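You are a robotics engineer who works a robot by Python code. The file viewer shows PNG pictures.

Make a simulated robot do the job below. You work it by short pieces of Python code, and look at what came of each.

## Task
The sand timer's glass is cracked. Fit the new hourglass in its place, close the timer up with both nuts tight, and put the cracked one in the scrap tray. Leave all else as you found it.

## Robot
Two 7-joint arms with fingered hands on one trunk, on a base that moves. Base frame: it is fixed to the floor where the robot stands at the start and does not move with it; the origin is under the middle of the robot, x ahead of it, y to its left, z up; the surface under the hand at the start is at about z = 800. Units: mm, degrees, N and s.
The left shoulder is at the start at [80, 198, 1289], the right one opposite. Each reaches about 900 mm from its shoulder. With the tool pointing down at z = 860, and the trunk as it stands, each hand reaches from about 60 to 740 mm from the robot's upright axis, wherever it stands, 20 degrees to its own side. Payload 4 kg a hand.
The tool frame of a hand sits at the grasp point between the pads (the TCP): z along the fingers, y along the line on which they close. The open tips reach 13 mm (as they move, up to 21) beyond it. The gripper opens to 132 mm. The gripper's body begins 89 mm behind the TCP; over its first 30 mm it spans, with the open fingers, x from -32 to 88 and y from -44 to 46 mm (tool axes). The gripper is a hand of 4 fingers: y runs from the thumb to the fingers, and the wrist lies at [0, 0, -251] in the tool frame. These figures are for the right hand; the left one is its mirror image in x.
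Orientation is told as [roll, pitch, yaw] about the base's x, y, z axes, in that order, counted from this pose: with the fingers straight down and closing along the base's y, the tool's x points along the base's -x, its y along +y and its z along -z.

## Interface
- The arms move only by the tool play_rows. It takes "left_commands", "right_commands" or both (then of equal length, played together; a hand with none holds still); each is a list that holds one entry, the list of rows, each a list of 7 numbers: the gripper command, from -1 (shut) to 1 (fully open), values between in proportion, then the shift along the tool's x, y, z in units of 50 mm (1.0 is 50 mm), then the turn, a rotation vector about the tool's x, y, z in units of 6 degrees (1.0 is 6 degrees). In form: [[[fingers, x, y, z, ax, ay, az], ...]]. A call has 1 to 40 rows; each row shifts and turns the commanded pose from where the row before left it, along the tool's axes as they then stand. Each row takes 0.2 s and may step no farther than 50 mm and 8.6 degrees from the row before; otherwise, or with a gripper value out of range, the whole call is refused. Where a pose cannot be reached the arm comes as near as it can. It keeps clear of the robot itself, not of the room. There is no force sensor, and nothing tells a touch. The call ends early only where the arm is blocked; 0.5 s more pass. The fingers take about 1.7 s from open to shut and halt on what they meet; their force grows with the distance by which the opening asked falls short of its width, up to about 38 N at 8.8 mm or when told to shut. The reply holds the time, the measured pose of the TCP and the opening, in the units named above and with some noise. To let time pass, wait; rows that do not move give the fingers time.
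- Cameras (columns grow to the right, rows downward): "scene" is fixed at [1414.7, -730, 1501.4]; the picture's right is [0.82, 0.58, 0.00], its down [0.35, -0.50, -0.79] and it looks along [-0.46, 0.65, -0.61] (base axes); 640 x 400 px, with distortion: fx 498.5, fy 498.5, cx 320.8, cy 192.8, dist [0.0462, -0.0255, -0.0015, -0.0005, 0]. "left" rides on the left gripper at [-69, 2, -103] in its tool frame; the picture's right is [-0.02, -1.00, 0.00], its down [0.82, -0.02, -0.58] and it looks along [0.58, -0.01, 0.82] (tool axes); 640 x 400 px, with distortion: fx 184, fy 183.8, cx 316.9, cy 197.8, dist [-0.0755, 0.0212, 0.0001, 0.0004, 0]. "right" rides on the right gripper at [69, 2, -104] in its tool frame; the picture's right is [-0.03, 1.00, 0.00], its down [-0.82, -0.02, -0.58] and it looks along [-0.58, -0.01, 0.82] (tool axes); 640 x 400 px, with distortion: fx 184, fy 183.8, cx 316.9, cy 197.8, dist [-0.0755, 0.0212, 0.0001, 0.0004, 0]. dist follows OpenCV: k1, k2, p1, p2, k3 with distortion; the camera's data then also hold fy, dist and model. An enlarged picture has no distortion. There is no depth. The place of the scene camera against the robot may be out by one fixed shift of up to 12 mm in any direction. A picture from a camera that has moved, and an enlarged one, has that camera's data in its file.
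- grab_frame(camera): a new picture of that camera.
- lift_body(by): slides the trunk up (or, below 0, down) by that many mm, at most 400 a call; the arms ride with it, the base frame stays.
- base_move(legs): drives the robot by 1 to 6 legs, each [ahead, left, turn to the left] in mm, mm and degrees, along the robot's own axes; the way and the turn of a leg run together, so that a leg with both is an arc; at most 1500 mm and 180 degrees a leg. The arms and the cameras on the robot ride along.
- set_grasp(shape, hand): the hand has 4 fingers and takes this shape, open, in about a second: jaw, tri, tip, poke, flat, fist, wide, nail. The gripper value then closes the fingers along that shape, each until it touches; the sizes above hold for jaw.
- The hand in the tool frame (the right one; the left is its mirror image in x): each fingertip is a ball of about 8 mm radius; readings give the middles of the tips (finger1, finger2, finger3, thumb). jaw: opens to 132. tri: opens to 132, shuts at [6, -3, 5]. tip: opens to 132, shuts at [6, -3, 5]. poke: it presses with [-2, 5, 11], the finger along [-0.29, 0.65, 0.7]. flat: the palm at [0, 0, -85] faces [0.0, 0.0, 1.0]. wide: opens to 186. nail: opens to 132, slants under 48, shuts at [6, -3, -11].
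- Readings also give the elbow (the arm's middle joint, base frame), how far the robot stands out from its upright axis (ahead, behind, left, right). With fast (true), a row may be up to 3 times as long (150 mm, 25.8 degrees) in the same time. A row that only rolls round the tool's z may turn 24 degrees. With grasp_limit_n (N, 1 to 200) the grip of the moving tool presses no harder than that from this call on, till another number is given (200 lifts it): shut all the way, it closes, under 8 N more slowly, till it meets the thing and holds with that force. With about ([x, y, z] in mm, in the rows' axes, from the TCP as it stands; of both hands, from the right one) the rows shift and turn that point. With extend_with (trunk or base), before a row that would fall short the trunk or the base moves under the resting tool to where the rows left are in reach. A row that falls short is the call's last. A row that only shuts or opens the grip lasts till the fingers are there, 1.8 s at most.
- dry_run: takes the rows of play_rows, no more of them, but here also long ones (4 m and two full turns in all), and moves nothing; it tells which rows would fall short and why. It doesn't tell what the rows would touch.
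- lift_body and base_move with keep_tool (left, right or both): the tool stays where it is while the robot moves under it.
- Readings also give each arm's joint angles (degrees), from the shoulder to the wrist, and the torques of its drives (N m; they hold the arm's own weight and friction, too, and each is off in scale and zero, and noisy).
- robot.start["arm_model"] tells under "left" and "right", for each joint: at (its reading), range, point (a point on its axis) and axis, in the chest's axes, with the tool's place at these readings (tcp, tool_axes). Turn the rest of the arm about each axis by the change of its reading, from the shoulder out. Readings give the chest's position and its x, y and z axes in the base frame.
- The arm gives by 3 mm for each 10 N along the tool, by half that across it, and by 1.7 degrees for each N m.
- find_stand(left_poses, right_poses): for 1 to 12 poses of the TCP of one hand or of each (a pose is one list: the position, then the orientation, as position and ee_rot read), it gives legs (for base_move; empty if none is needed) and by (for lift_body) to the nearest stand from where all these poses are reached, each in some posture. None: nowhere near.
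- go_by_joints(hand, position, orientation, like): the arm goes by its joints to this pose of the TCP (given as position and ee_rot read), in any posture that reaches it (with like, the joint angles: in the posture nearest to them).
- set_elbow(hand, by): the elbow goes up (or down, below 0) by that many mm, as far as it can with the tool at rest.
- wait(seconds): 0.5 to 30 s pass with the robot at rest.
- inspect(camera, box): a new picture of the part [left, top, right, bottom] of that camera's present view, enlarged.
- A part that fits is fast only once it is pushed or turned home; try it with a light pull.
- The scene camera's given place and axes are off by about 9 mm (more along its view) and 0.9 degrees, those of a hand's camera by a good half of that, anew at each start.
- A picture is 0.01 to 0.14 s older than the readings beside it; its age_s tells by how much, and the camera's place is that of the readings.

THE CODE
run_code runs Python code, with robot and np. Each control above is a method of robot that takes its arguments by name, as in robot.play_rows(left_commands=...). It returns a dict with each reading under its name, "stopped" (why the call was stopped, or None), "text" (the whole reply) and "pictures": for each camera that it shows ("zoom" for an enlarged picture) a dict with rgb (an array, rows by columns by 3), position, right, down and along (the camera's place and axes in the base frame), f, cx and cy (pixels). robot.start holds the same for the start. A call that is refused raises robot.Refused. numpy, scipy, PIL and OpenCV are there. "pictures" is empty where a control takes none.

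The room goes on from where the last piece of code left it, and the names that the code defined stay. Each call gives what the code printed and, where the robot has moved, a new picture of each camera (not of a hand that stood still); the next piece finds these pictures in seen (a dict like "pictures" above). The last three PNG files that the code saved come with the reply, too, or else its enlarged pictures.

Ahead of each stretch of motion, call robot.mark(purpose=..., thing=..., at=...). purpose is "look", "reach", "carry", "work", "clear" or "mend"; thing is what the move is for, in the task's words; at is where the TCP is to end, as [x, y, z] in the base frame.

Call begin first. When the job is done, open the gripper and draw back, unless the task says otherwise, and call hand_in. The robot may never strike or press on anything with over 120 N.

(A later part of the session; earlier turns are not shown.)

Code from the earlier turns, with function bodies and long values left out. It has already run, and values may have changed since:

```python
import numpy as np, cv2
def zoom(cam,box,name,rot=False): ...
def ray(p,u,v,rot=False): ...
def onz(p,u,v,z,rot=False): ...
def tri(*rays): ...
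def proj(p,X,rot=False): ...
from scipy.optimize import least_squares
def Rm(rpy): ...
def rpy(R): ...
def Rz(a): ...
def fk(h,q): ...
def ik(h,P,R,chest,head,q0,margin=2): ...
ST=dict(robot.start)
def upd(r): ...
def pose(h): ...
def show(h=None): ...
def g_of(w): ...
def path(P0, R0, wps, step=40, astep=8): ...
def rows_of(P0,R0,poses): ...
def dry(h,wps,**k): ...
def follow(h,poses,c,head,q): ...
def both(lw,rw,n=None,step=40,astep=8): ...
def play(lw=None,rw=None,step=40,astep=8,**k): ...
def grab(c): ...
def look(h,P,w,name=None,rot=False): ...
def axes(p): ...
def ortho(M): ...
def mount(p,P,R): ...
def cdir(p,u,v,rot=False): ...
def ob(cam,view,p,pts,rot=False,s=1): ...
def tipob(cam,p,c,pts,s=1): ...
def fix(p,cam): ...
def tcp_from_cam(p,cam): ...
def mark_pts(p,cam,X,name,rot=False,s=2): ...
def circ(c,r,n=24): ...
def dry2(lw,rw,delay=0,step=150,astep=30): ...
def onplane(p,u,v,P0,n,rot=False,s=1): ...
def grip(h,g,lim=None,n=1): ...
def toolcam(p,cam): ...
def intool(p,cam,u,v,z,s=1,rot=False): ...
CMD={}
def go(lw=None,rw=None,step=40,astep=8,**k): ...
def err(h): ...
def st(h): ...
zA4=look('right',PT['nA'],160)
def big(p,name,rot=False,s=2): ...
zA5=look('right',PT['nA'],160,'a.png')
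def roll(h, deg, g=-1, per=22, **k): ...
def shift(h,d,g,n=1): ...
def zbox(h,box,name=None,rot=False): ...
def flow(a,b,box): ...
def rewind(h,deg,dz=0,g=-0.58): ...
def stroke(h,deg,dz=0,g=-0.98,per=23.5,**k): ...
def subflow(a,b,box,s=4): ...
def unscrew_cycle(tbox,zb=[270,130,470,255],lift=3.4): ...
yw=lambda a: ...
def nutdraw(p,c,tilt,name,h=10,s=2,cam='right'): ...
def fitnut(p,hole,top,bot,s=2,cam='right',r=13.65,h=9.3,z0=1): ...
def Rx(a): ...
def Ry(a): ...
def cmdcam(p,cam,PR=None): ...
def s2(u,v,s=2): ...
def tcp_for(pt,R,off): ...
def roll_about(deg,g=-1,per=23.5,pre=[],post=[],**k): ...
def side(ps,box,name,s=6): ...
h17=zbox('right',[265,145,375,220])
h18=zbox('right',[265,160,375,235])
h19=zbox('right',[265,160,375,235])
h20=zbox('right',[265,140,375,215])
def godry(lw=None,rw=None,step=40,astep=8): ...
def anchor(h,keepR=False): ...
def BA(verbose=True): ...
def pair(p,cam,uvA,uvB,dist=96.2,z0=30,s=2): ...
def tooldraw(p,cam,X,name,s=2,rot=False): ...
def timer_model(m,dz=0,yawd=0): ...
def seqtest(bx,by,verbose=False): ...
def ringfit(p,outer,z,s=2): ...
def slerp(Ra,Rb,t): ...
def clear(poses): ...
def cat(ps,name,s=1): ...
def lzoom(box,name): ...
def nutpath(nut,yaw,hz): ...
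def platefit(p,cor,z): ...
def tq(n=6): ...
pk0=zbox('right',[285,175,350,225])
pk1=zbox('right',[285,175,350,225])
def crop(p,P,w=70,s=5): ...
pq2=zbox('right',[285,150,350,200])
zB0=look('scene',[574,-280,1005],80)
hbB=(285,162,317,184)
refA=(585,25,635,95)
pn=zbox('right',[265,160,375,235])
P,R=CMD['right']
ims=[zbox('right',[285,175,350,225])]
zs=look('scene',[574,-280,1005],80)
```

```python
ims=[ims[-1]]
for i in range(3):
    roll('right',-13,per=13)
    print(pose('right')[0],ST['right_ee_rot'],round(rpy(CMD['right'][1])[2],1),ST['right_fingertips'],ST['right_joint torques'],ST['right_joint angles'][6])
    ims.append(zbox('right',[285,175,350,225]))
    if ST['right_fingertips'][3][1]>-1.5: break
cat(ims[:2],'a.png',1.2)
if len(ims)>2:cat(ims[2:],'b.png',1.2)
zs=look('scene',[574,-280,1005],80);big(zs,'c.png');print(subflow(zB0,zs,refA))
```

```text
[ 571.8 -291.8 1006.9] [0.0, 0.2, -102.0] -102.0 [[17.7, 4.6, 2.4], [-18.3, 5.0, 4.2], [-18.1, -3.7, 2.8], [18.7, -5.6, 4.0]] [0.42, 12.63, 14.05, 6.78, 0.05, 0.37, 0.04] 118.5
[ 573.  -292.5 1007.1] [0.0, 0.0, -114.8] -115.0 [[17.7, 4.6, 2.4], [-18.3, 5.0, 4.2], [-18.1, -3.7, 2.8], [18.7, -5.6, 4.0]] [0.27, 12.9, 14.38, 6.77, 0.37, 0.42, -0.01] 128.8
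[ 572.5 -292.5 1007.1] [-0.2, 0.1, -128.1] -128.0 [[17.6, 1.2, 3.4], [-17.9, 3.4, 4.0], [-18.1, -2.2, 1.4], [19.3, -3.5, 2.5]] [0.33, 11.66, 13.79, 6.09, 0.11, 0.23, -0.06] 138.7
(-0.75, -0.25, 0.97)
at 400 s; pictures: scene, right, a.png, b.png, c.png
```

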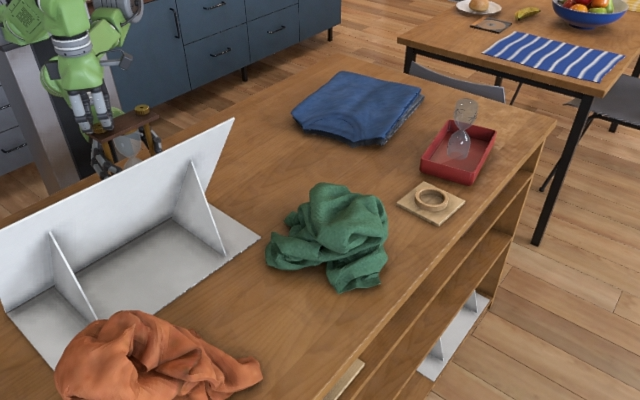

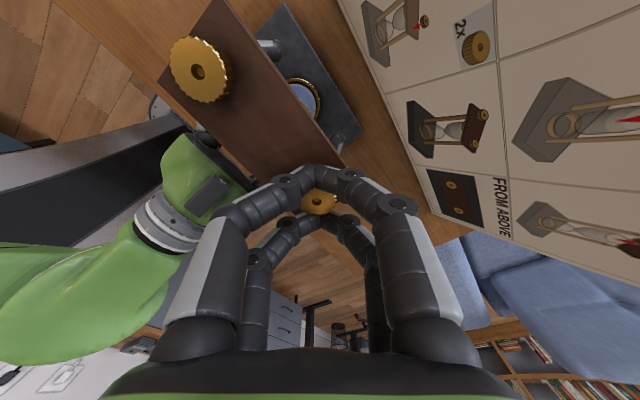

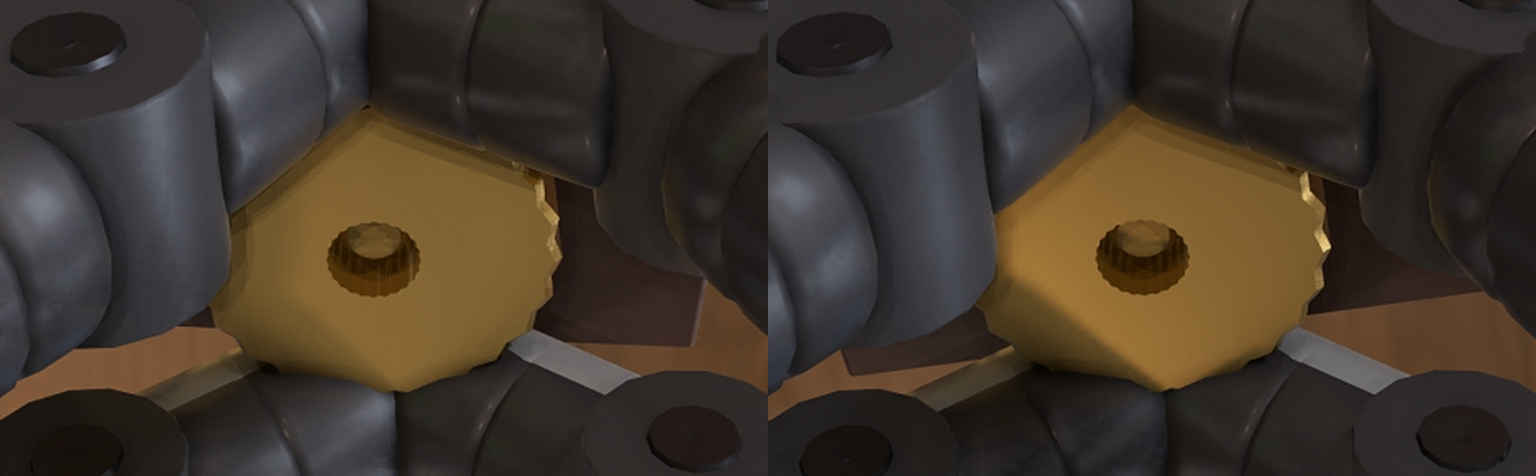

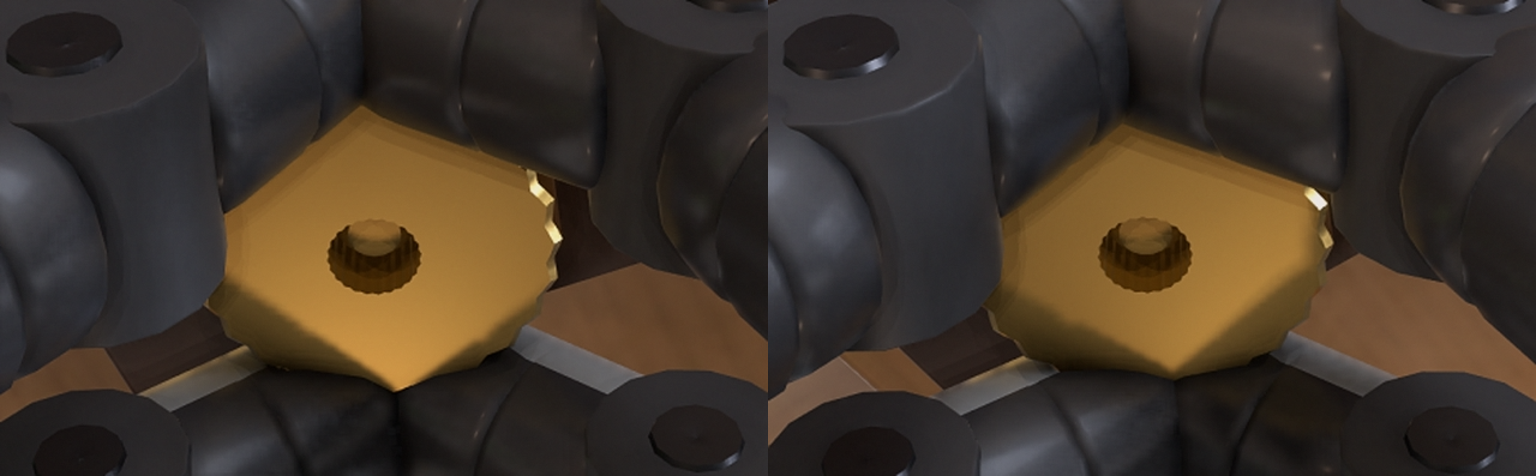

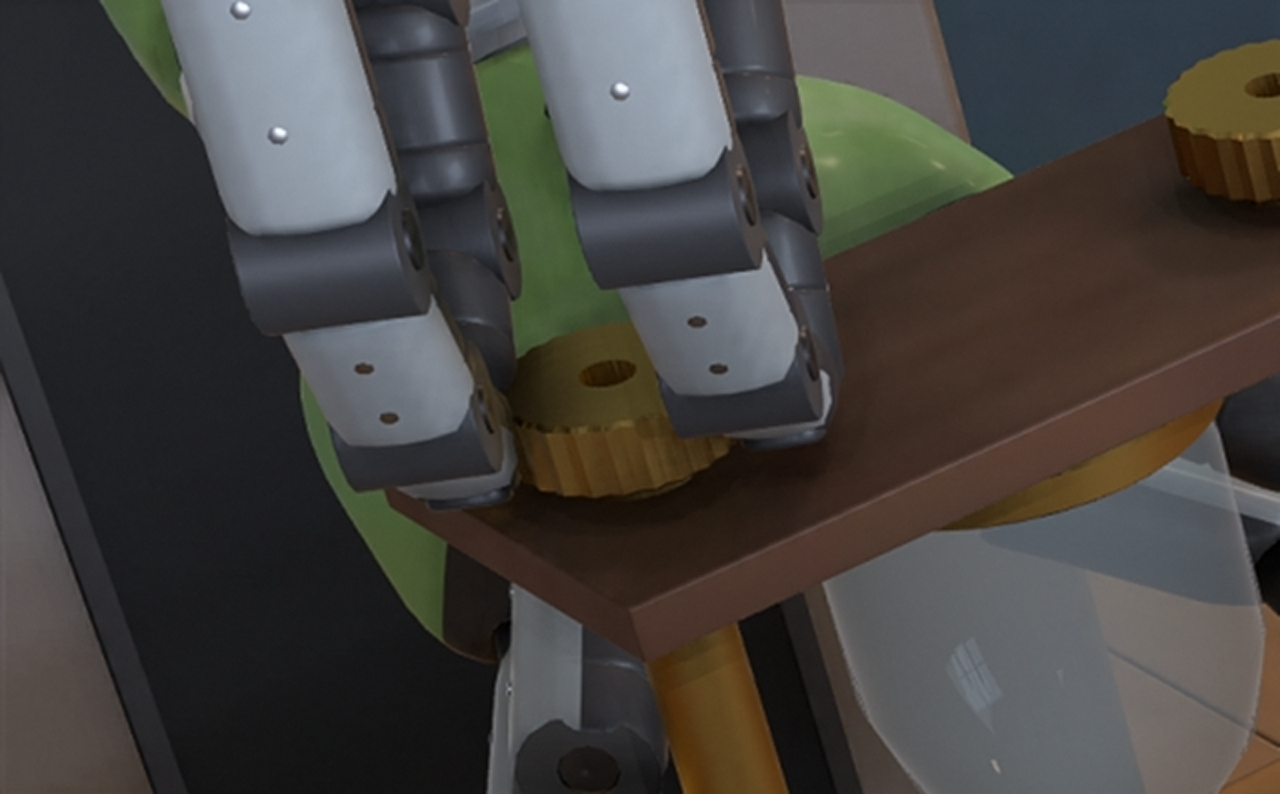

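```python
G=dict(globals())
for k,v in G.items():
    if isinstance(v,dict) and 'rgb' in v and 'position' in v:
        pos=np.array(v['position'])
        print(k,v['rgb'].shape[:2],pos.round(),round(v['f']),np.round(v['along'],2),[kk for kk in v if kk not in('rgb','position','right','down','along','f','cx','cy')])
import os,glob
print(sorted([(round(os.path.getmtime(f)),f) for f in glob.glob('*.png')]))
```

```text
-0.61] ['age_s']
h3 (397, 640) [ 648. -198. 1114.] 964 [-0.58  0.02 -0.81] ['age_s']
s4 (397, 640) [1415. -730. 1501.] 3968 [-0.46  0.65 -0.61] ['age_s']
h4 (397, 640) [ 646. -173. 1115.] 964 [-0.54 -0.21 -0.82] ['age_s']
h5 (397, 640) [ 644. -173. 1114.] 964 [-0.54 -0.2  -0.82] ['age_s']
s5 (397, 640) [1415. -730. 1501.] 3968 [-0.46  0.65 -0.61] ['age_s']
h6 (397, 640) [ 638. -232. 1114.] 964 [-0.5   0.3  -0.81] ['age_s']
h7 (397, 640) [ 584. -129. 1111.] 964 [-0.02 -0.58 -0.82] ['age_s']
s6 (397, 640) [1415. -730. 1501.] 3968 [-0.46  0.65 -0.61] ['age_s']
h8 (397, 640) [ 581. -129. 1110.] 964 [-0.02 -0.57 -0.82] ['age_s']
s7 (397, 640) [1415. -730. 1501.] 3968 [-0.46  0.65 -0.61] ['age_s']
h9 (397, 640) [ 588. -266. 1110.] 964 [-0.07  0.57 -0.82] ['age_s']
s8 (397, 640) [1415. -730. 1501.] 3968 [-0.46  0.65 -0.61] ['age_s']
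h10 (397, 640) [ 587. -264. 1114.] 964 [-0.07  0.58 -0.82] ['age_s']
h11 (397, 640) [ 585. -246. 1115.] 960 [-0.06  0.57 -0.82] ['age_s']
s9 (397, 640) [1415. -730. 1501.] 3968 [-0.46  0.65 -0.61] ['age_s']
h12 (397, 640) [ 584. -246. 1113.] 960 [-0.06  0.57 -0.82] ['age_s']
s10 (397, 640) [1415. -730. 1501.] 3968 [-0.46  0.65 -0.61] ['age_s']
h13 (397, 640) [ 583. -244. 1116.] 960 [-0.06  0.57 -0.82] ['age_s']
s11 (397, 640) [1415. -730. 1501.] 3968 [-0.46  0.65 -0.61] ['age_s']
h14 (397, 640) [ 584. -246. 1140.] 960 [-0.06  0.57 -0.82] ['age_s']
s12 (397, 640) [1415. -730. 1501.] 4049 [-0.46  0.65 -0.61] ['age_s']
h15 (397, 640) [ 516. -439.  917.] 960 [ 0.58 -0.02 -0.82] ['age_s']
h16 (397, 640) [ 515. -439.  940.] 956 [ 0.58 -0.02 -0.82] ['age_s']
h17 (397, 640) [ 625. -245. 1130.] 961 [-0.42 -0.39 -0.82] ['age_s']
sB0 (397, 640) [1415. -730. 1501.] 3968 [-0.46  0.65 -0.61] ['age_s']
h18 (397, 640) [ 626. -244. 1113.] 964 [-0.42 -0.4  -0.82] ['age_s']
sB1 (397, 640) [1415. -730. 1501.] 3968 [-0.46  0.65 -0.61] ['age_s']
h19 (397, 640) [ 626. -245. 1115.] 964 [-0.43 -0.39 -0.82] ['age_s']
sB5 (397, 640) [1415. -730. 1501.] 3968 [-0.46  0.65 -0.61] ['age_s']
sB6 (397, 640) [1415. -730. 1501.] 3968 [-0.46  0.65 -0.61] ['age_s']
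h20 (397, 640) [ 616. -323. 1113.] 960 [-0.47  0.35 -0.81] ['age_s']
sB7 (397, 640) [1415. -730. 1501.] 3968 [-0.46  0.65 -0.61] ['age_s']
h21 (397, 640) [ 617. -323. 1118.] 960 [-0.47  0.35 -0.81] ['age_s']
h22 (397, 640) [ 616. -323. 1114.] 960 [-0.47  0.35 -0.81] ['age_s']
sB8 (397, 640) [1415. -730. 1501.] 3968 [-0.46  0.65 -0.61] ['age_s']
h23 (397, 640) [ 615. -323. 1115.] 960 [-0.47  0.35 -0.81] ['age_s']
h24 (397, 640) [ 486. -490.  918.] 960 [ 0.05  0.58 -0.82] ['age_s']
h25 (397, 640) [ 486. -491.  919.] 960 [ 0.05  0.58 -0.82] ['age_s']
lp (397, 640) [ 458. -237.  893.] 171 [ 1.   -0.04  0.06] ['age_s']
fL0 (400, 640) [ 551.  226. 1088.] 184 [-0.58 -0.   -0.81] ['fy', 'dist', 'model', 'age_s']
fL2 (400, 640) [ 276.   17. 1084.] 184 [ 0.58  0.05 -0.82] ['fy', 'dist', 'model', 'age_s']
fS (400, 640) [1414. -733. 1499.] 498 [-0.46  0.64 -0.61] ['fy', 'dist', 'model', 'age_s']
f4 (397, 640) [1414. -733. 1499.] 1586 [-0.46  0.64 -0.61] ['age_s']
p0 (397, 640) [ 572. -313. 1134.] 541 [ 0.04  0.58 -0.82] ['age_s']
p1 (397, 640) [ 572. -313. 1134.] 387 [ 0.04  0.58 -0.82] ['age_s']
sP (397, 640) [1415. -730. 1501.] 3198 [-0.46  0.65 -0.61] ['age_s']
p2 (397, 640) [ 571. -312. 1096.] 314 [ 0.04  0.58 -0.82] ['age_s']
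p3 (397, 640) [ 573. -312. 1095.] 316 [ 0.04  0.58 -0.82] ['age_s']
p4 (397, 640) [ 572. -313. 1102.] 316 [ 0.04  0.58 -0.82] ['age_s']
sP2 (397, 640) [1415. -730. 1501.] 3198 [-0.46  0.65 -0.61] ['age_s']
pRef (400, 640) [ 571. -313. 1119.] 184 [ 0.04  0.58 -0.82] ['fy', 'dist', 'model', 'age_s']
pRefz (397, 640) [ 571. -313. 1119.] 566 [ 0.04  0.58 -0.82] ['age_s']
sRef (397, 640) [1415. -730. 1501.] 3198 [-0.46  0.65 -0.61] ['age_s']
l0 (397, 640) [ 572.   79. 1152.] 561 [-0.02 -0.58 -0.81] ['age_s', 'P', 'R', 'tips']
l1 (397, 640) [ 575. -174. 1134.] 389 [-0.02 -0.58 -0.81] ['age_s']
l2 (397, 640) [ 577. -170. 1064.] 350 [-0.02 -0.58 -0.81] ['age_s']
sG (397, 640) [1415. -730. 1501.] 3202 [-0.46  0.65 -0.61] ['age_s']
l3 (397, 640) [ 577. -170. 1064.] 830 [-0.02 -0.58 -0.81] ['age_s']
lSeat (397, 640) [ 578. -175. 1065.] 350 [-0.02 -0.58 -0.81] ['age_s']
lSeatz (397, 640) [ 578. -175. 1065.] 830 [-0.02 -0.58 -0.81] ['age_s']
sG2 (397, 640) [1415. -730. 1501.] 3202 [-0.46  0.65 -0.61] ['age_s']
l4 (397, 640) [ 577. -176. 1086.] 350 [-0.02 -0.58 -0.81] ['age_s']
sG3 (397, 640) [1415. -730. 1501.] 3202 [-0.46  0.65 -0.61] ['age_s']
l5 (397, 640) [ 640. -179. 1147.] 310 [-0.02 -0.57 -0.82] ['age_s']
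l6 (397, 640) [ 787.  388. 1124.] 350 [-0.01 -0.58 -0.81] ['age_s']
l7 (397, 640) [ 787.  388. 1124.] 524 [-0.01 -0.58 -0.81] ['age_s']
l8 (397, 640) [ 787.  388. 1124.] 340 [-0.01 -0.58 -0.81] ['age_s']
sN (397, 640) [1415. -730. 1501.] 1724 [-0.46  0.65 -0.61] ['age_s']
Lg (400, 640) [ 790.  392. 1131.] 184 [-0.02 -0.58 -0.81] ['fy', 'dist', 'model', 'age_s']
fN (397, 640) [1413. -732. 1498.] 1724 [-0.46  0.64 -0.61] ['age_s']
f7 (397, 640) [ 790.  392. 1131.] 524 [-0.02 -0.58 -0.81] ['age_s']
f8 (397, 640) [ 790.  392. 1131.] 340 [-0.02 -0.58 -0.81] ['age_s']
l9 (397, 640) [1082.  386. 1122.] 244 [-0.01 -0.58 -0.82] ['age_s']
lt0 (397, 640) [1084.  393. 1041.] 350 [-0.02 -0.58 -0.81] ['age_s']
t1 (397, 640) [1415. -730. 1501.] 2915 [-0.46  0.65 -0.61] ['age_s']
lt1 (397, 640) [1083.  392. 1037.] 350 [-0.02 -0.58 -0.81] ['age_s']
t2 (397, 640) [1415. -730. 1501.] 2915 [-0.46  0.65 -0.61] ['age_s']
t3 (397, 640) [1415. -730. 1501.] 2915 [-0.46  0.65 -0.61] ['age_s']
t4 (397, 640) [1415. -730. 1501.] 1469 [-0.46  0.65 -0.61] ['age_s']
n1 (397, 640) [1116.  184. 1042.] 350 [-0.02 -0.58 -0.82] ['age_s']
n2 (397, 640) [1114.  183. 1042.] 350 [-0.01 -0.58 -0.82] ['age_s']
n3 (397, 640) [1113.  182. 1069.] 350 [-0.01 -0.58 -0.82] ['age_s']
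t5 (397, 640) [1415. -730. 1501.] 1469 [-0.46  0.65 -0.61] ['age_s']
s (400, 640) [1415. -730. 1501.] 498 [-0.46  0.65 -0.61] ['fy', 'dist', 'model', 'age_s']
p (397, 640) [ 572. -312. 1124.] 566 [ 0.04  0.57 -0.82] ['age_s']
pL (400, 640) [ 579. -176. 1102.] 184 [-0.02 -0.58 -0.82] ['fy', 'dist', 'model', 'age_s']
z1z (397, 640) [ 579. -173. 1066.] 830 [-0.02 -0.58 -0.82] ['age_s']
pz (397, 640) [ 572. -312. 1096.] 316 [ 0.04  0.57 -0.82] ['age_s']
lz (397, 640) [ 462. -238.  894.] 672 [ 1.   -0.04  0.05] ['age_s']
lz2 (397, 640) [ 381. -236.  902.] 937 [ 1.   -0.04  0.05] ['age_s']
tc (397, 640) [  75.    3. -102.] 566 [-0.58 -0.02  0.82] ['age_s']
cp (397, 640) [ 568. -320. 1094.] 316 [ 0.05  0.57 -0.82] ['age_s']
cl (397, 640) [ 374. -234.  905.] 937 [ 1.   -0.05  0.06] ['age_s']
pn (397, 640) [ 643. -288. 1112.] 964 [-0.58 -0.05 -0.81] ['age_s']
pl (400, 640) [ 459. -241.  894.] 184 [ 1.   -0.04  0.05] ['fy', 'dist', 'model', 'age_s']
pw (397, 640) [ 626. -294. 1129.] 530 [-0.58  0.02 -0.82] ['age_s']
zs1 (397, 640) [1415. -730. 1501.] 3968 [-0.46  0.65 -0.61] ['age_s']
zA0 (397, 640) [1415. -730. 1501.] 3968 [-0.46  0.65 -0.61] ['age_s']
pn0 (397, 640) [ 533. -248. 1111.] 1454 [ 0.38  0.44 -0.82] ['age_s']
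pn1 (397, 640) [ 510. -199. 1112.] 1454 [ 0.58  0.03 -0.82] ['age_s']
pk0 (397, 640) [ 509. -198. 1112.] 1454 [ 0.58  0.02 -0.82] ['age_s', 'PR']
zk0 (397, 640) [1415. -730. 1501.] 3968 [-0.46  0.65 -0.61] ['age_s']
pk1 (397, 640) [ 516. -165. 1112.] 1454 [ 0.52 -0.26 -0.82] ['age_s', 'PR']
zk1 (397, 640) [1415. -730. 1501.] 3968 [-0.46  0.65 -0.61] ['age_s']
z5b (397, 640) [1415. -730. 1501.] 3198 [-0.46  0.65 -0.61] ['age_s']
pq (397, 640) [ 535. -171. 1112.] 1448 [ 0.51 -0.27 -0.82] ['age_s']
pq2 (397, 640) [ 542. -159. 1110.] 1448 [ 0.41 -0.41 -0.82] ['age_s']
zk2 (397, 640) [1415. -730. 1501.] 3968 [-0.46  0.65 -0.61] ['age_s']
zk3 (397, 640) [1415. -730. 1501.] 3968 [-0.46  0.65 -0.61] ['age_s']
zB0 (397, 640) [1415. -730. 1501.] 3968 [-0.46  0.65 -0.61] ['age_s']
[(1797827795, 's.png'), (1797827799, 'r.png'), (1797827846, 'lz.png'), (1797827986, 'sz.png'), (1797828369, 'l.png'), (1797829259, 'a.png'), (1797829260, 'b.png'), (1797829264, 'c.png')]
at 400 s; pictures: none, as the robot has not moved
```

```python
for k,v in G.items():
    if isinstance(v,dict) and 'rgb' in v and 'position' in v:
        pos=np.array(v['position'])
        if k=='h3':break
        print(k,pos.round(),round(v['f']),np.round(v['along'],2))
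cat([h17,h18],'a.png',1.2);cat([h19,h20],'b.png',1.2)
```

```text
v [ 547.  229. 1082.] 184 [-0.58 -0.01 -0.82]
z1 [ 580. -173. 1066.] 350 [-0.02 -0.58 -0.82]
z2 [ 433. -170. 1082.] 362 [ 0.58 -0.02 -0.82]
z3 [1415. -730. 1501.] 1807 [-0.46  0.65 -0.61]
z4 [1415. -730. 1501.] 1586 [-0.46  0.65 -0.61]
z5 [1415. -730. 1501.] 3050 [-0.46  0.65 -0.61]
z6 [ 433. -170. 1082.] 688 [ 0.58 -0.02 -0.82]
S0 [1415. -730. 1501.] 498 [-0.46  0.65 -0.61]
R0 [ 433. -170. 1082.] 184 [ 0.58 -0.02 -0.82]
L0 [ 547.  229. 1082.] 184 [-0.58 -0.01 -0.82]
za [1415. -730. 1501.] 1989 [-0.46  0.65 -0.61]
zb [ 432. -169. 1182.] 588 [ 0.58 -0.01 -0.82]
zc [ 432. -169. 1182.] 590 [ 0.58 -0.01 -0.82]
R1 [ 432. -169. 1182.] 184 [ 0.58 -0.01 -0.82]
zB [ 432. -169. 1182.] 588 [ 0.58 -0.01 -0.82]
zd [ 548.  228. 1183.] 602 [-0.58 -0.01 -0.82]
ze [ 432. -169. 1182.] 720 [ 0.58 -0.01 -0.82]
zA1 [ 563. -130. 1165.] 567 [ 0.18 -0.55 -0.81]
zA1b [ 563. -130. 1165.] 368 [ 0.18 -0.55 -0.81]
zcard [ 563. -130. 1165.] 343 [ 0.18 -0.55 -0.81]
zA2 [ 629. -143. 1150.] 567 [-0.37 -0.44 -0.82]
L2 [ 281.   14. 1078.] 184 [ 0.57  0.05 -0.82]
R2 [ 629. -143. 1150.] 184 [-0.37 -0.44 -0.82]
zq [ 629. -143. 1150.] 228 [-0.37 -0.44 -0.82]
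zl1 [ 281.   14. 1078.] 563 [ 0.57  0.05 -0.82]
zl2 [ 281.   14. 1078.] 426 [ 0.57  0.05 -0.82]
zt [ 629. -143. 1150.] 715 [-0.37 -0.44 -0.82]
zu [ 281.   14. 1078.] 387 [ 0.57  0.05 -0.82]
zp [ 376. -236.  906.] 262 [ 1.   -0.04  0.06]
n0 [1110.  184. 1106.] 541 [-0.02 -0.58 -0.82]
zp2 [ 459. -236.  892.] 178 [ 1.   -0.04  0.06]
zA3 [ 629. -145. 1150.] 716 [-0.37 -0.44 -0.82]
zs [1415. -730. 1501.] 3968 [-0.46  0.65 -0.61]
l [1113.  182. 1069.] 184 [-0.01 -0.58 -0.82]
r_ [1000. -491. 1242.] 184 [ 0.04  0.58 -0.82]
zA4 [ 630. -149. 1110.] 721 [-0.42 -0.39 -0.82]
zA5 [ 630. -149. 1111.] 714 [-0.42 -0.39 -0.82]
zA6 [ 590. -130. 1111.] 714 [-0.09 -0.57 -0.82]
zA7 [ 648. -182. 1111.] 721 [-0.57 -0.11 -0.81]
b0 [ 648. -182. 1111.] 554 [-0.57 -0.11 -0.81]
b1 [ 647. -182. 1111.] 554 [-0.57 -0.11 -0.81]
zA8 [ 630. -148. 1113.] 721 [-0.42 -0.39 -0.82]
zA9 [ 628. -148. 1133.] 718 [-0.42 -0.4  -0.82]
sA2 [1415. -730. 1501.] 3198 [-0.46  0.65 -0.61]
zA10 [ 630. -147. 1133.] 569 [-0.42 -0.4  -0.82]
zA11 [ 629. -148. 1112.] 720 [-0.42 -0.4  -0.82]
c0 [ 629. -148. 1112.] 714 [-0.42 -0.4  -0.82]
c1 [ 629. -148. 1113.] 714 [-0.42 -0.4  -0.81]
b3 [ 647. -183. 1114.] 554 [-0.57 -0.11 -0.81]
b4 [ 648. -183. 1115.] 554 [-0.57 -0.11 -0.81]
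zA12 [ 629. -148. 1113.] 721 [-0.42 -0.4  -0.82]
sA3 [1415. -730. 1501.] 3198 [-0.46  0.65 -0.61]
zA13 [ 648. -182. 1144.] 571 [-0.57 -0.11 -0.81]
sA4 [1415. -730. 1501.] 3198 [-0.46  0.65 -0.61]
zA14 [ 561. -509.  936.] 721 [ 0.01  0.58 -0.82]
zA15 [ 560. -509.  921.] 721 [ 0.01  0.58 -0.82]
zA16 [ 561. -508.  919.] 721 [ 0.01  0.58 -0.82]
zA17 [ 561. -508.  919.] 799 [ 0.01  0.57 -0.82]
zA18 [ 560. -509.  916.] 711 [ 0.01  0.58 -0.82]
zA19 [ 560. -509.  916.] 1194 [ 0.01  0.58 -0.82]
zA20 [ 561. -508.  925.] 1194 [ 0.01  0.58 -0.82]
zA21 [ 510. -176. 1134.] 589 [ 0.58  0.04 -0.82]
zA22 [ 510. -176. 1134.] 1194 [ 0.58  0.04 -0.82]
zA23 [ 510. -174. 1118.] 1194 [ 0.58  0.04 -0.82]
zA24 [ 529. -194. 1115.] 960 [ 0.57 -0.01 -0.82]
fs [1414. -733. 1499.] 3968 [-0.46  0.64 -0.61]
zA25 [ 528. -195. 1116.] 960 [ 0.58 -0.01 -0.82]
zA26 [ 541. -394.  929.] 960 [ 0.27 -0.5  -0.82]
zs2 [1415. -730. 1501.] 3968 [-0.46  0.65 -0.61]
zA27 [ 581. -143. 1135.] 956 [-0.01 -0.58 -0.81]
t0 [1415. -730. 1501.] 2915 [-0.46  0.65 -0.61]
s0 [1415. -730. 1501.] 3968 [-0.46  0.65 -0.61]
s1 [1415. -730. 1501.] 3968 [-0.46  0.65 -0.61]
zA28 [ 513. -218. 1116.] 964 [ 0.55  0.19 -0.82]
zA29 [ 512. -218. 1117.] 964 [ 0.54  0.19 -0.82]
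b2_ [ 648. -199. 1114.] 964 [-0.58  0.01 -0.81]
s2_ [1415. -730. 1501.] 7654 [-0.46  0.65 -0.61]
s3 [1415. -730. 1501.] 3968 [-0.46  0.65 -0.61]
at 400 s; pictures: a.png, b.png
```

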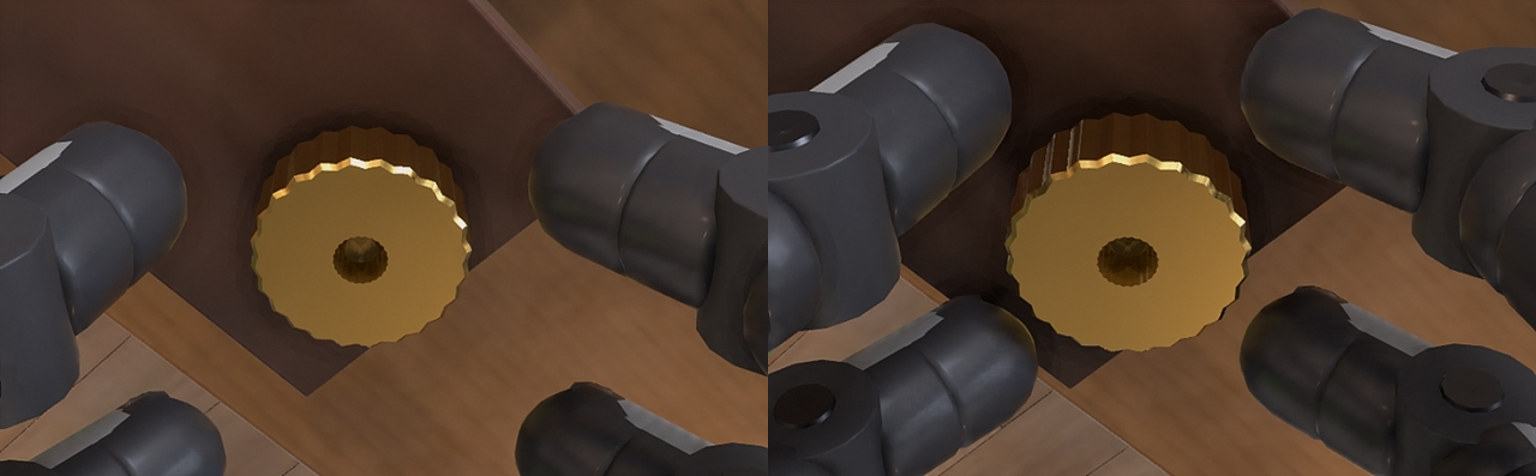

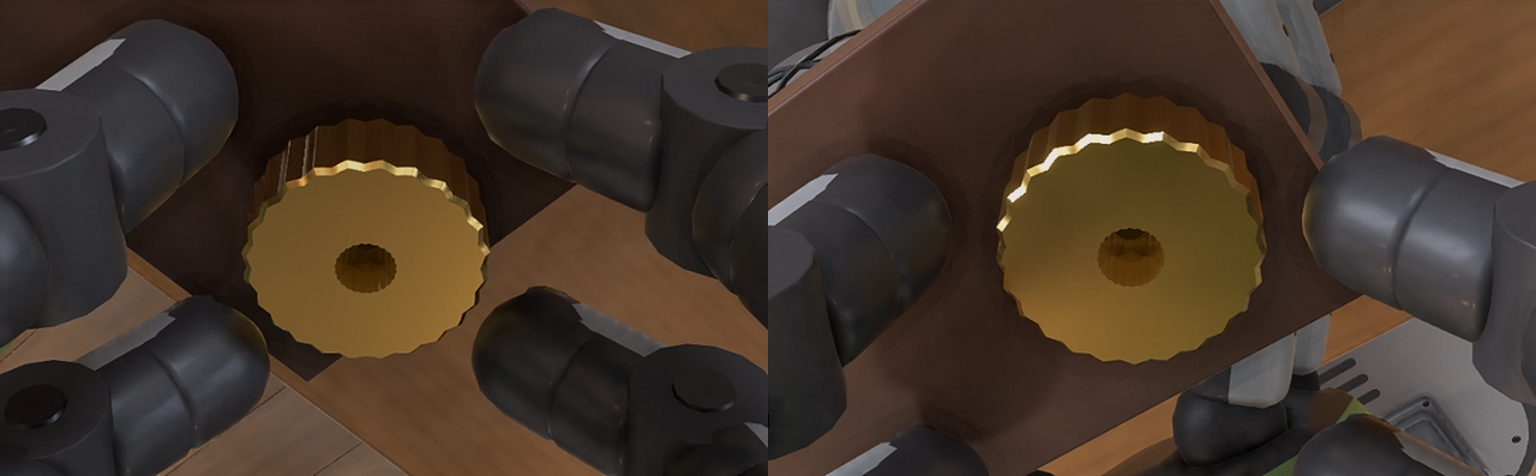

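```python
def holefit(p,guess,z):
    # fit hole rim (r~3.3) on plane tool z; returns centre in tool frame
    t=toolcam(p,'right');g=cv2.cvtColor(p['rgb'],cv2.COLOR_RGB2GRAY).astype(np.float32)
    c=intool(p,'right',*guess,z,1)
    from scipy.ndimage import map_coordinates as mc
    for it in range(3):
        pts=[]
        for a in np.radians(np.arange(0,360,5)):
            rs=np.linspace(2.7,4.2,61);X=c+np.outer(rs,[np.cos(a),np.sin(a),0]);uv=proj(t,X)
            v=mc(g,[uv[:,1],uv[:,0]],order=1);hi=v[-8:].mean();lo=v[:8].mean()
            if hi-lo<12: continue
            i=np.where(v<(hi+lo)/2)[0].max();pts.append(X[i])
        pts=np.array(pts)[:,:2]
        f=least_squares(lambda x:np.linalg.norm(pts-x[:2],axis=1)-x[2],[c[0],c[1],3.3],loss='soft_l1',f_scale=.08)
        c=np.array([f.x[0],f.x[1],z])
    return c,f.x[2]
def rect(p,c,R=4.5,n=360,gain=True):
    t=toolcam(p,'right');d=c-t['position'];e=d[:2]/np.linalg.norm(d[:2]);tan=np.linalg.norm(d[:2])/d[2]
    ex=np.array([e[1],-e[0]]);ss=np.linspace(-R,R,n)
    X=np.array([[*(c[:2]+a*ex+b*e),c[2]] for b in ss for a in ss]);uv=proj(t,X).astype(np.float32).reshape(n,n,2)
    im=cv2.remap(p['rgb'],uv[...,0],uv[...,1],cv2.INTER_CUBIC)
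    im=np.clip(im.astype(float)*2.0,0,255).astype(np.uint8)
    for m in range(-4,5): im[int((m+R)/(2*R)*(n-1)),:12]=(0,255,0)
    return dict(rgb=im),tan
def guess_hole(p,z,off):
    return proj(toolcam(p,'right'),np.array([off[0],off[1],z]))[0]
L=[('h17',h17,19,(360/1.2,260/1.2)),('h18',h18,1.5,((1127-768)/1.2,262/1.2)),('B-102',ims[1],0.7,((1142-768)/1.2,257/1.2)),('B-128',ims[3],0.9,((1145-768)/1.2,255/1.2)),
   ('zA4',zA4,1,None),('pk0',pk0,1.3,(313,208)),('pk1',pk1,1.2,(311,217)),('pq2',pq2,0.3,(315,248))]
out=[]
for nm,p_,z,gs in L:
    if gs is None: gs=guess_hole(p_,z,(0,0))
    try:
        c,r=holefit(p_,gs,z);im,tan=rect(p_,c);print(nm,c,round(r,2),round(tan,3));out.append(im)
    except Exception as e: print(nm,e)
cat(out[:4],'a.png');cat(out[4:],'b.png');cat([zA4,zA5],'c.png')
```

```text
h17 [ 1.4  -0.54 19.  ] 3.34 0.611
h18 [-0.62 -0.57  1.5 ] 3.36 0.734
B-102 [-0.68 -0.37  0.7 ] 3.39 0.74
B-128 [-0.62 -0.17  0.9 ] 3.39 0.738
zA4 [ 0.87 -0.03  1.  ] 3.34 0.723
pk0 [-0.39 -0.32  1.3 ] 3.36 0.733
pk1 [-1.32 -0.52  1.2 ] 3.4 0.743
pq2 [16.27  0.53  0.3 ] 3.38 0.577
at 400 s; pictures: a.png, b.png, c.png
```

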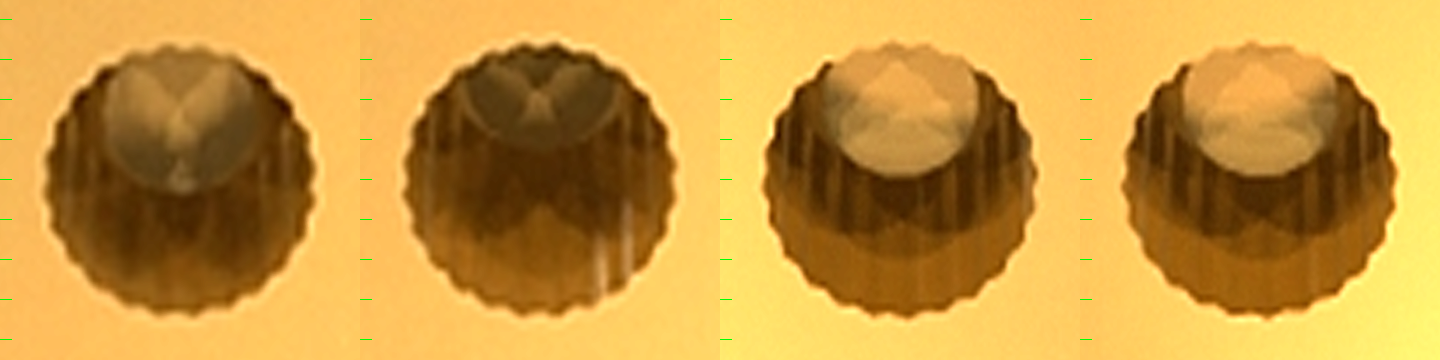

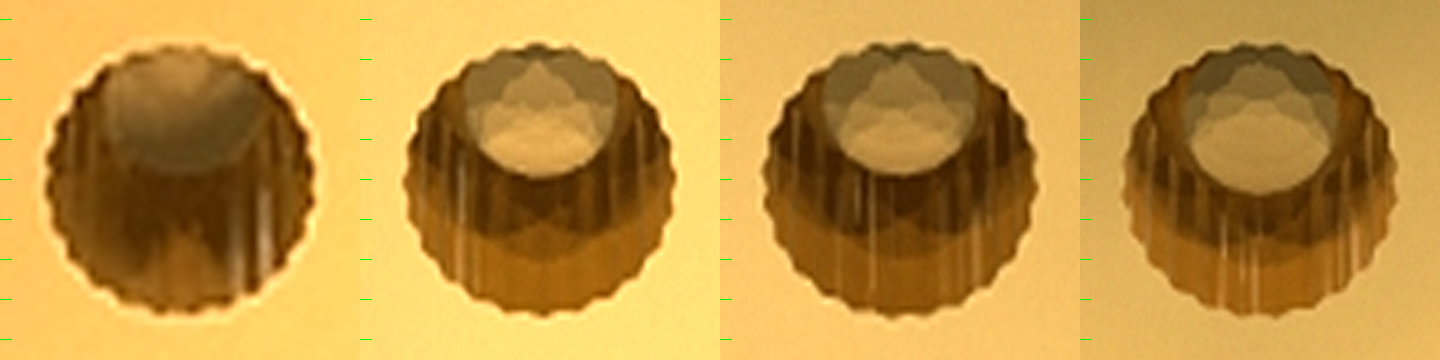

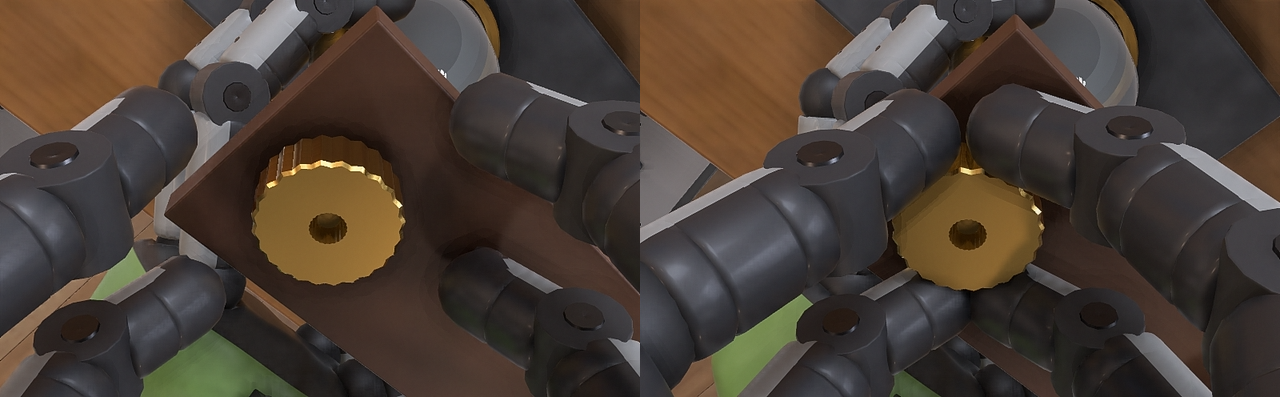

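```python
grip('right',g_of(38))
P,R=CMD['right'];Rn=yw(-80)
print(pose('right')[0],P)
C=P+R@[-0.5,-0.2,0]
go(rw=[(tcp_for(C+[0,0,0.1],Rn,[18,0,0]),Rn,g_of(34))])
print(pose('right')[0],ST['right_joint torques'],ST['right_fingertips'])
pq=zbox('right',[285,150,350,200]);nutdraw(pq,[18,0,1.5],[0,0,0],'a.png',h=9.3)
zq0=look('scene',[574,-280,1005],80);big(zq0,'b.png');print(subflow(zB0,zq0,hbB))
```

```text
[ 571.8 -292.  1008. ] [ 571.46 -292.22 1008.6 ]
[ 574.5 -309.8 1007. ] [0.34, 10.84, 12.06, 4.89, 0.2, -0.01, -0.07] [[18.3, 25.2, 4.8], [-18.4, 24.5, 5.7], [-18.2, -25.5, 4.6], [19.0, -25.3, 5.6]]
(-17.75, 10.5, 0.48)
at 404 s; pictures: scene, right, a.png, b.png
```

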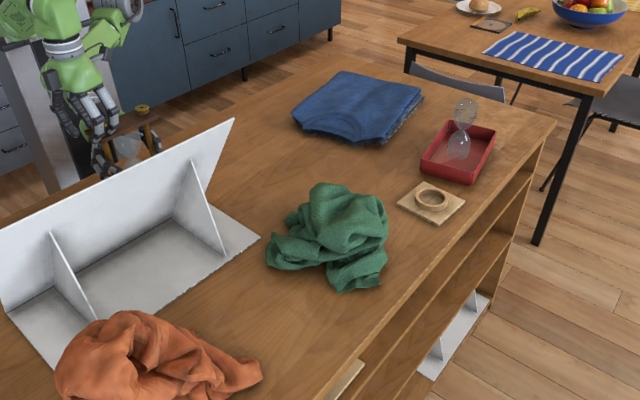

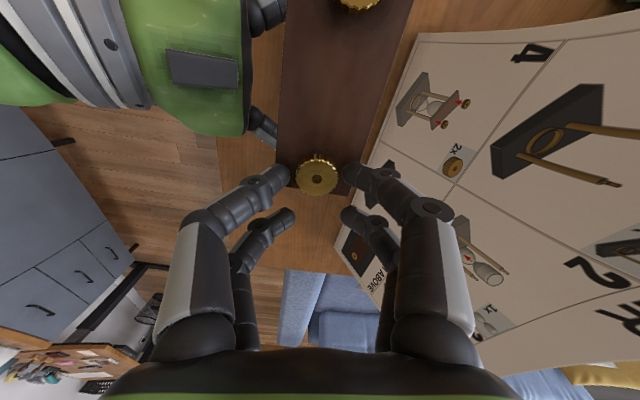

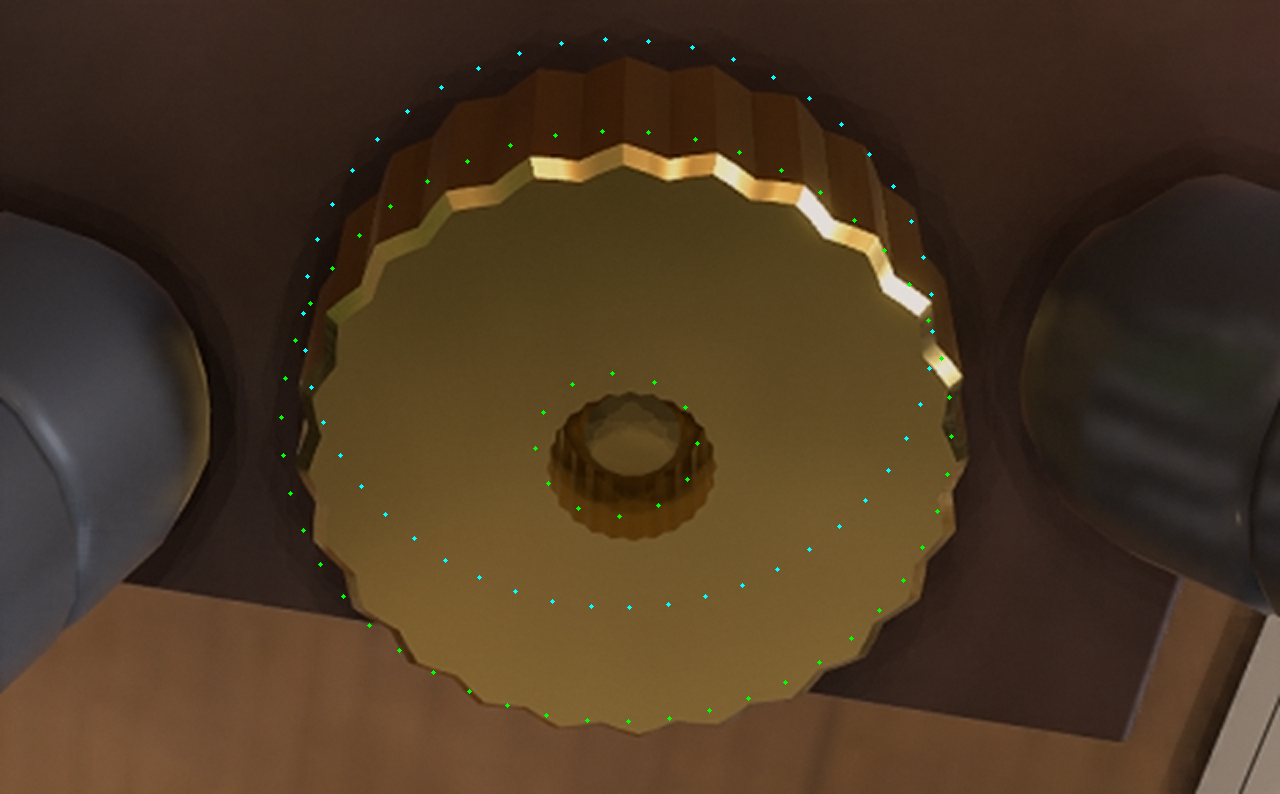

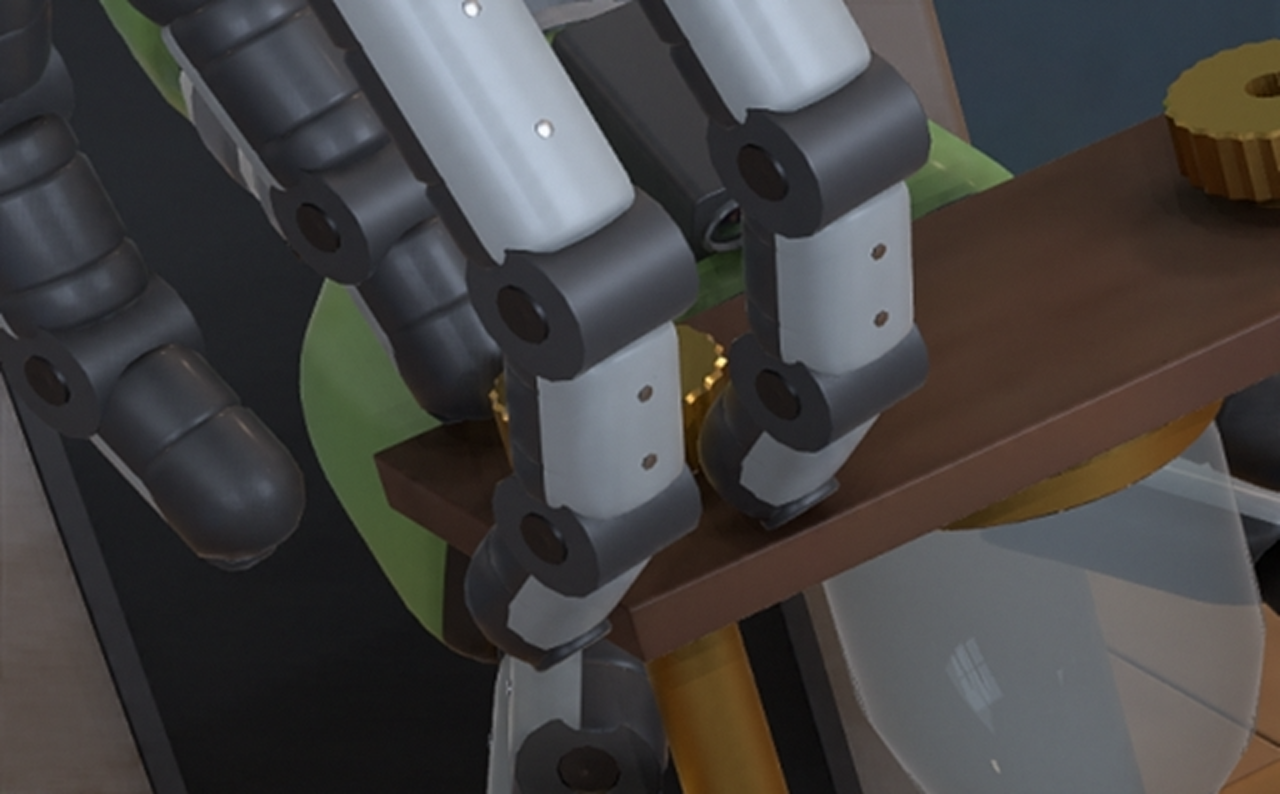

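```python
def knurl(p,c):
    # phase (deg) of the knurl about the tool axis from the scalloped hole rim/outer top edge
    from scipy.ndimage import map_coordinates as mc
    t=toolcam(p,'right');g=p['rgb'].astype(np.float32).mean(2);A=np.radians(np.arange(135,225,0.5));ph=0
    X=c+13.05*np.c_[np.cos(A),np.sin(A),0*A];uv=proj(t,X);v=mc(g,[uv[:,1],uv[:,0]],order=1,mode='nearest')
    v=v-np.convolve(np.pad(v,15,'reflect'),np.ones(31)/31,'valid');z=(v*np.exp(1j*24*A)).sum()
    return round(np.degrees(np.angle(z))/24,1),round(abs(z)/len(A),1)
def pinchstate(z=1.2):
    p=zbox('right',[285,150,350,200]);c,r=holefit(p,guess_hole(p,z,(18,0)),z)
    ft=np.array(ST['right_fingertips'])
    print('yaw',ST['right_ee_rot'][2],round(rpy(CMD['right'][1])[2],1),'nut',c,'r',round(r,2),'knurl',knurl(p,c),'tips',ft[0],ft[3],'tq',ST['right_joint torques'])
    return p,c
c,r=holefit(pq,(316,233),1.2);print(c,knurl(pq,c))
P,R=CMD['right']
go(rw=[(P+R@[c[0]-18.1,c[1],-0.2],R,g_of(30),1)])
grip('right',-1,34,n=6)
p_,c0=pinchstate();ims=[p_]
for i in range(3):
    if abs(c0[0]-18)>1.3: break
    roll_about(-6,per=8)
    p_,c0=pinchstate();ims.append(p_)
cat(ims[:2],'a.png',1.2)
if len(ims)>2:cat(ims[2:],'b.png',1.2)
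zs=look('scene',[574,-280,1005],80);big(zs,'c.png');print(subflow(zB0,zs,refA))
```

```text
[17.15  0.61  1.2 ] (np.float64(0.1), np.float64(6.2))
yaw -80.0 -80.0 nut [19.15  0.11  1.2 ] r 3.38 knurl (np.float64(1.2), np.float64(6.3)) tips [18.2 18.5  4. ] [ 18.2 -17.    4.7] tq [-0.82, 11.37, 12.98, 6.1, 0.92, 0.68, -0.07]
yaw -85.6 -86.0 nut [18.88  0.17  1.2 ] r 3.38 knurl (np.float64(-3.3), np.float64(4.8)) tips [18.2 18.5  4. ] [ 18.3 -16.8   4.8] tq [-0.27, 11.56, 12.45, 6.42, 0.64, 0.68, 0.08]
yaw -91.6 -92.0 nut [18.11  0.26  1.2 ] r 3.39 knurl (np.float64(-6.8), np.float64(5.0)) tips [18.2 18.5  4. ] [ 18.3 -16.8   4.8] tq [0.1, 12.75, 13.53, 5.83, 0.37, 0.3, 0.01]
yaw -97.4 -98.0 nut [17.97  0.12  1.2 ] r 3.39 knurl (np.float64(6.5), np.float64(9.7)) tips [18.2 18.5  4. ] [ 18.3 -16.8   4.8] tq [0.58, 12.7, 14.07, 5.96, 0.14, 0.18, 0.06]
(-0.5, -0.25, 0.96)
at 409 s; pictures: scene, right, a.png, b.png, c.png
```

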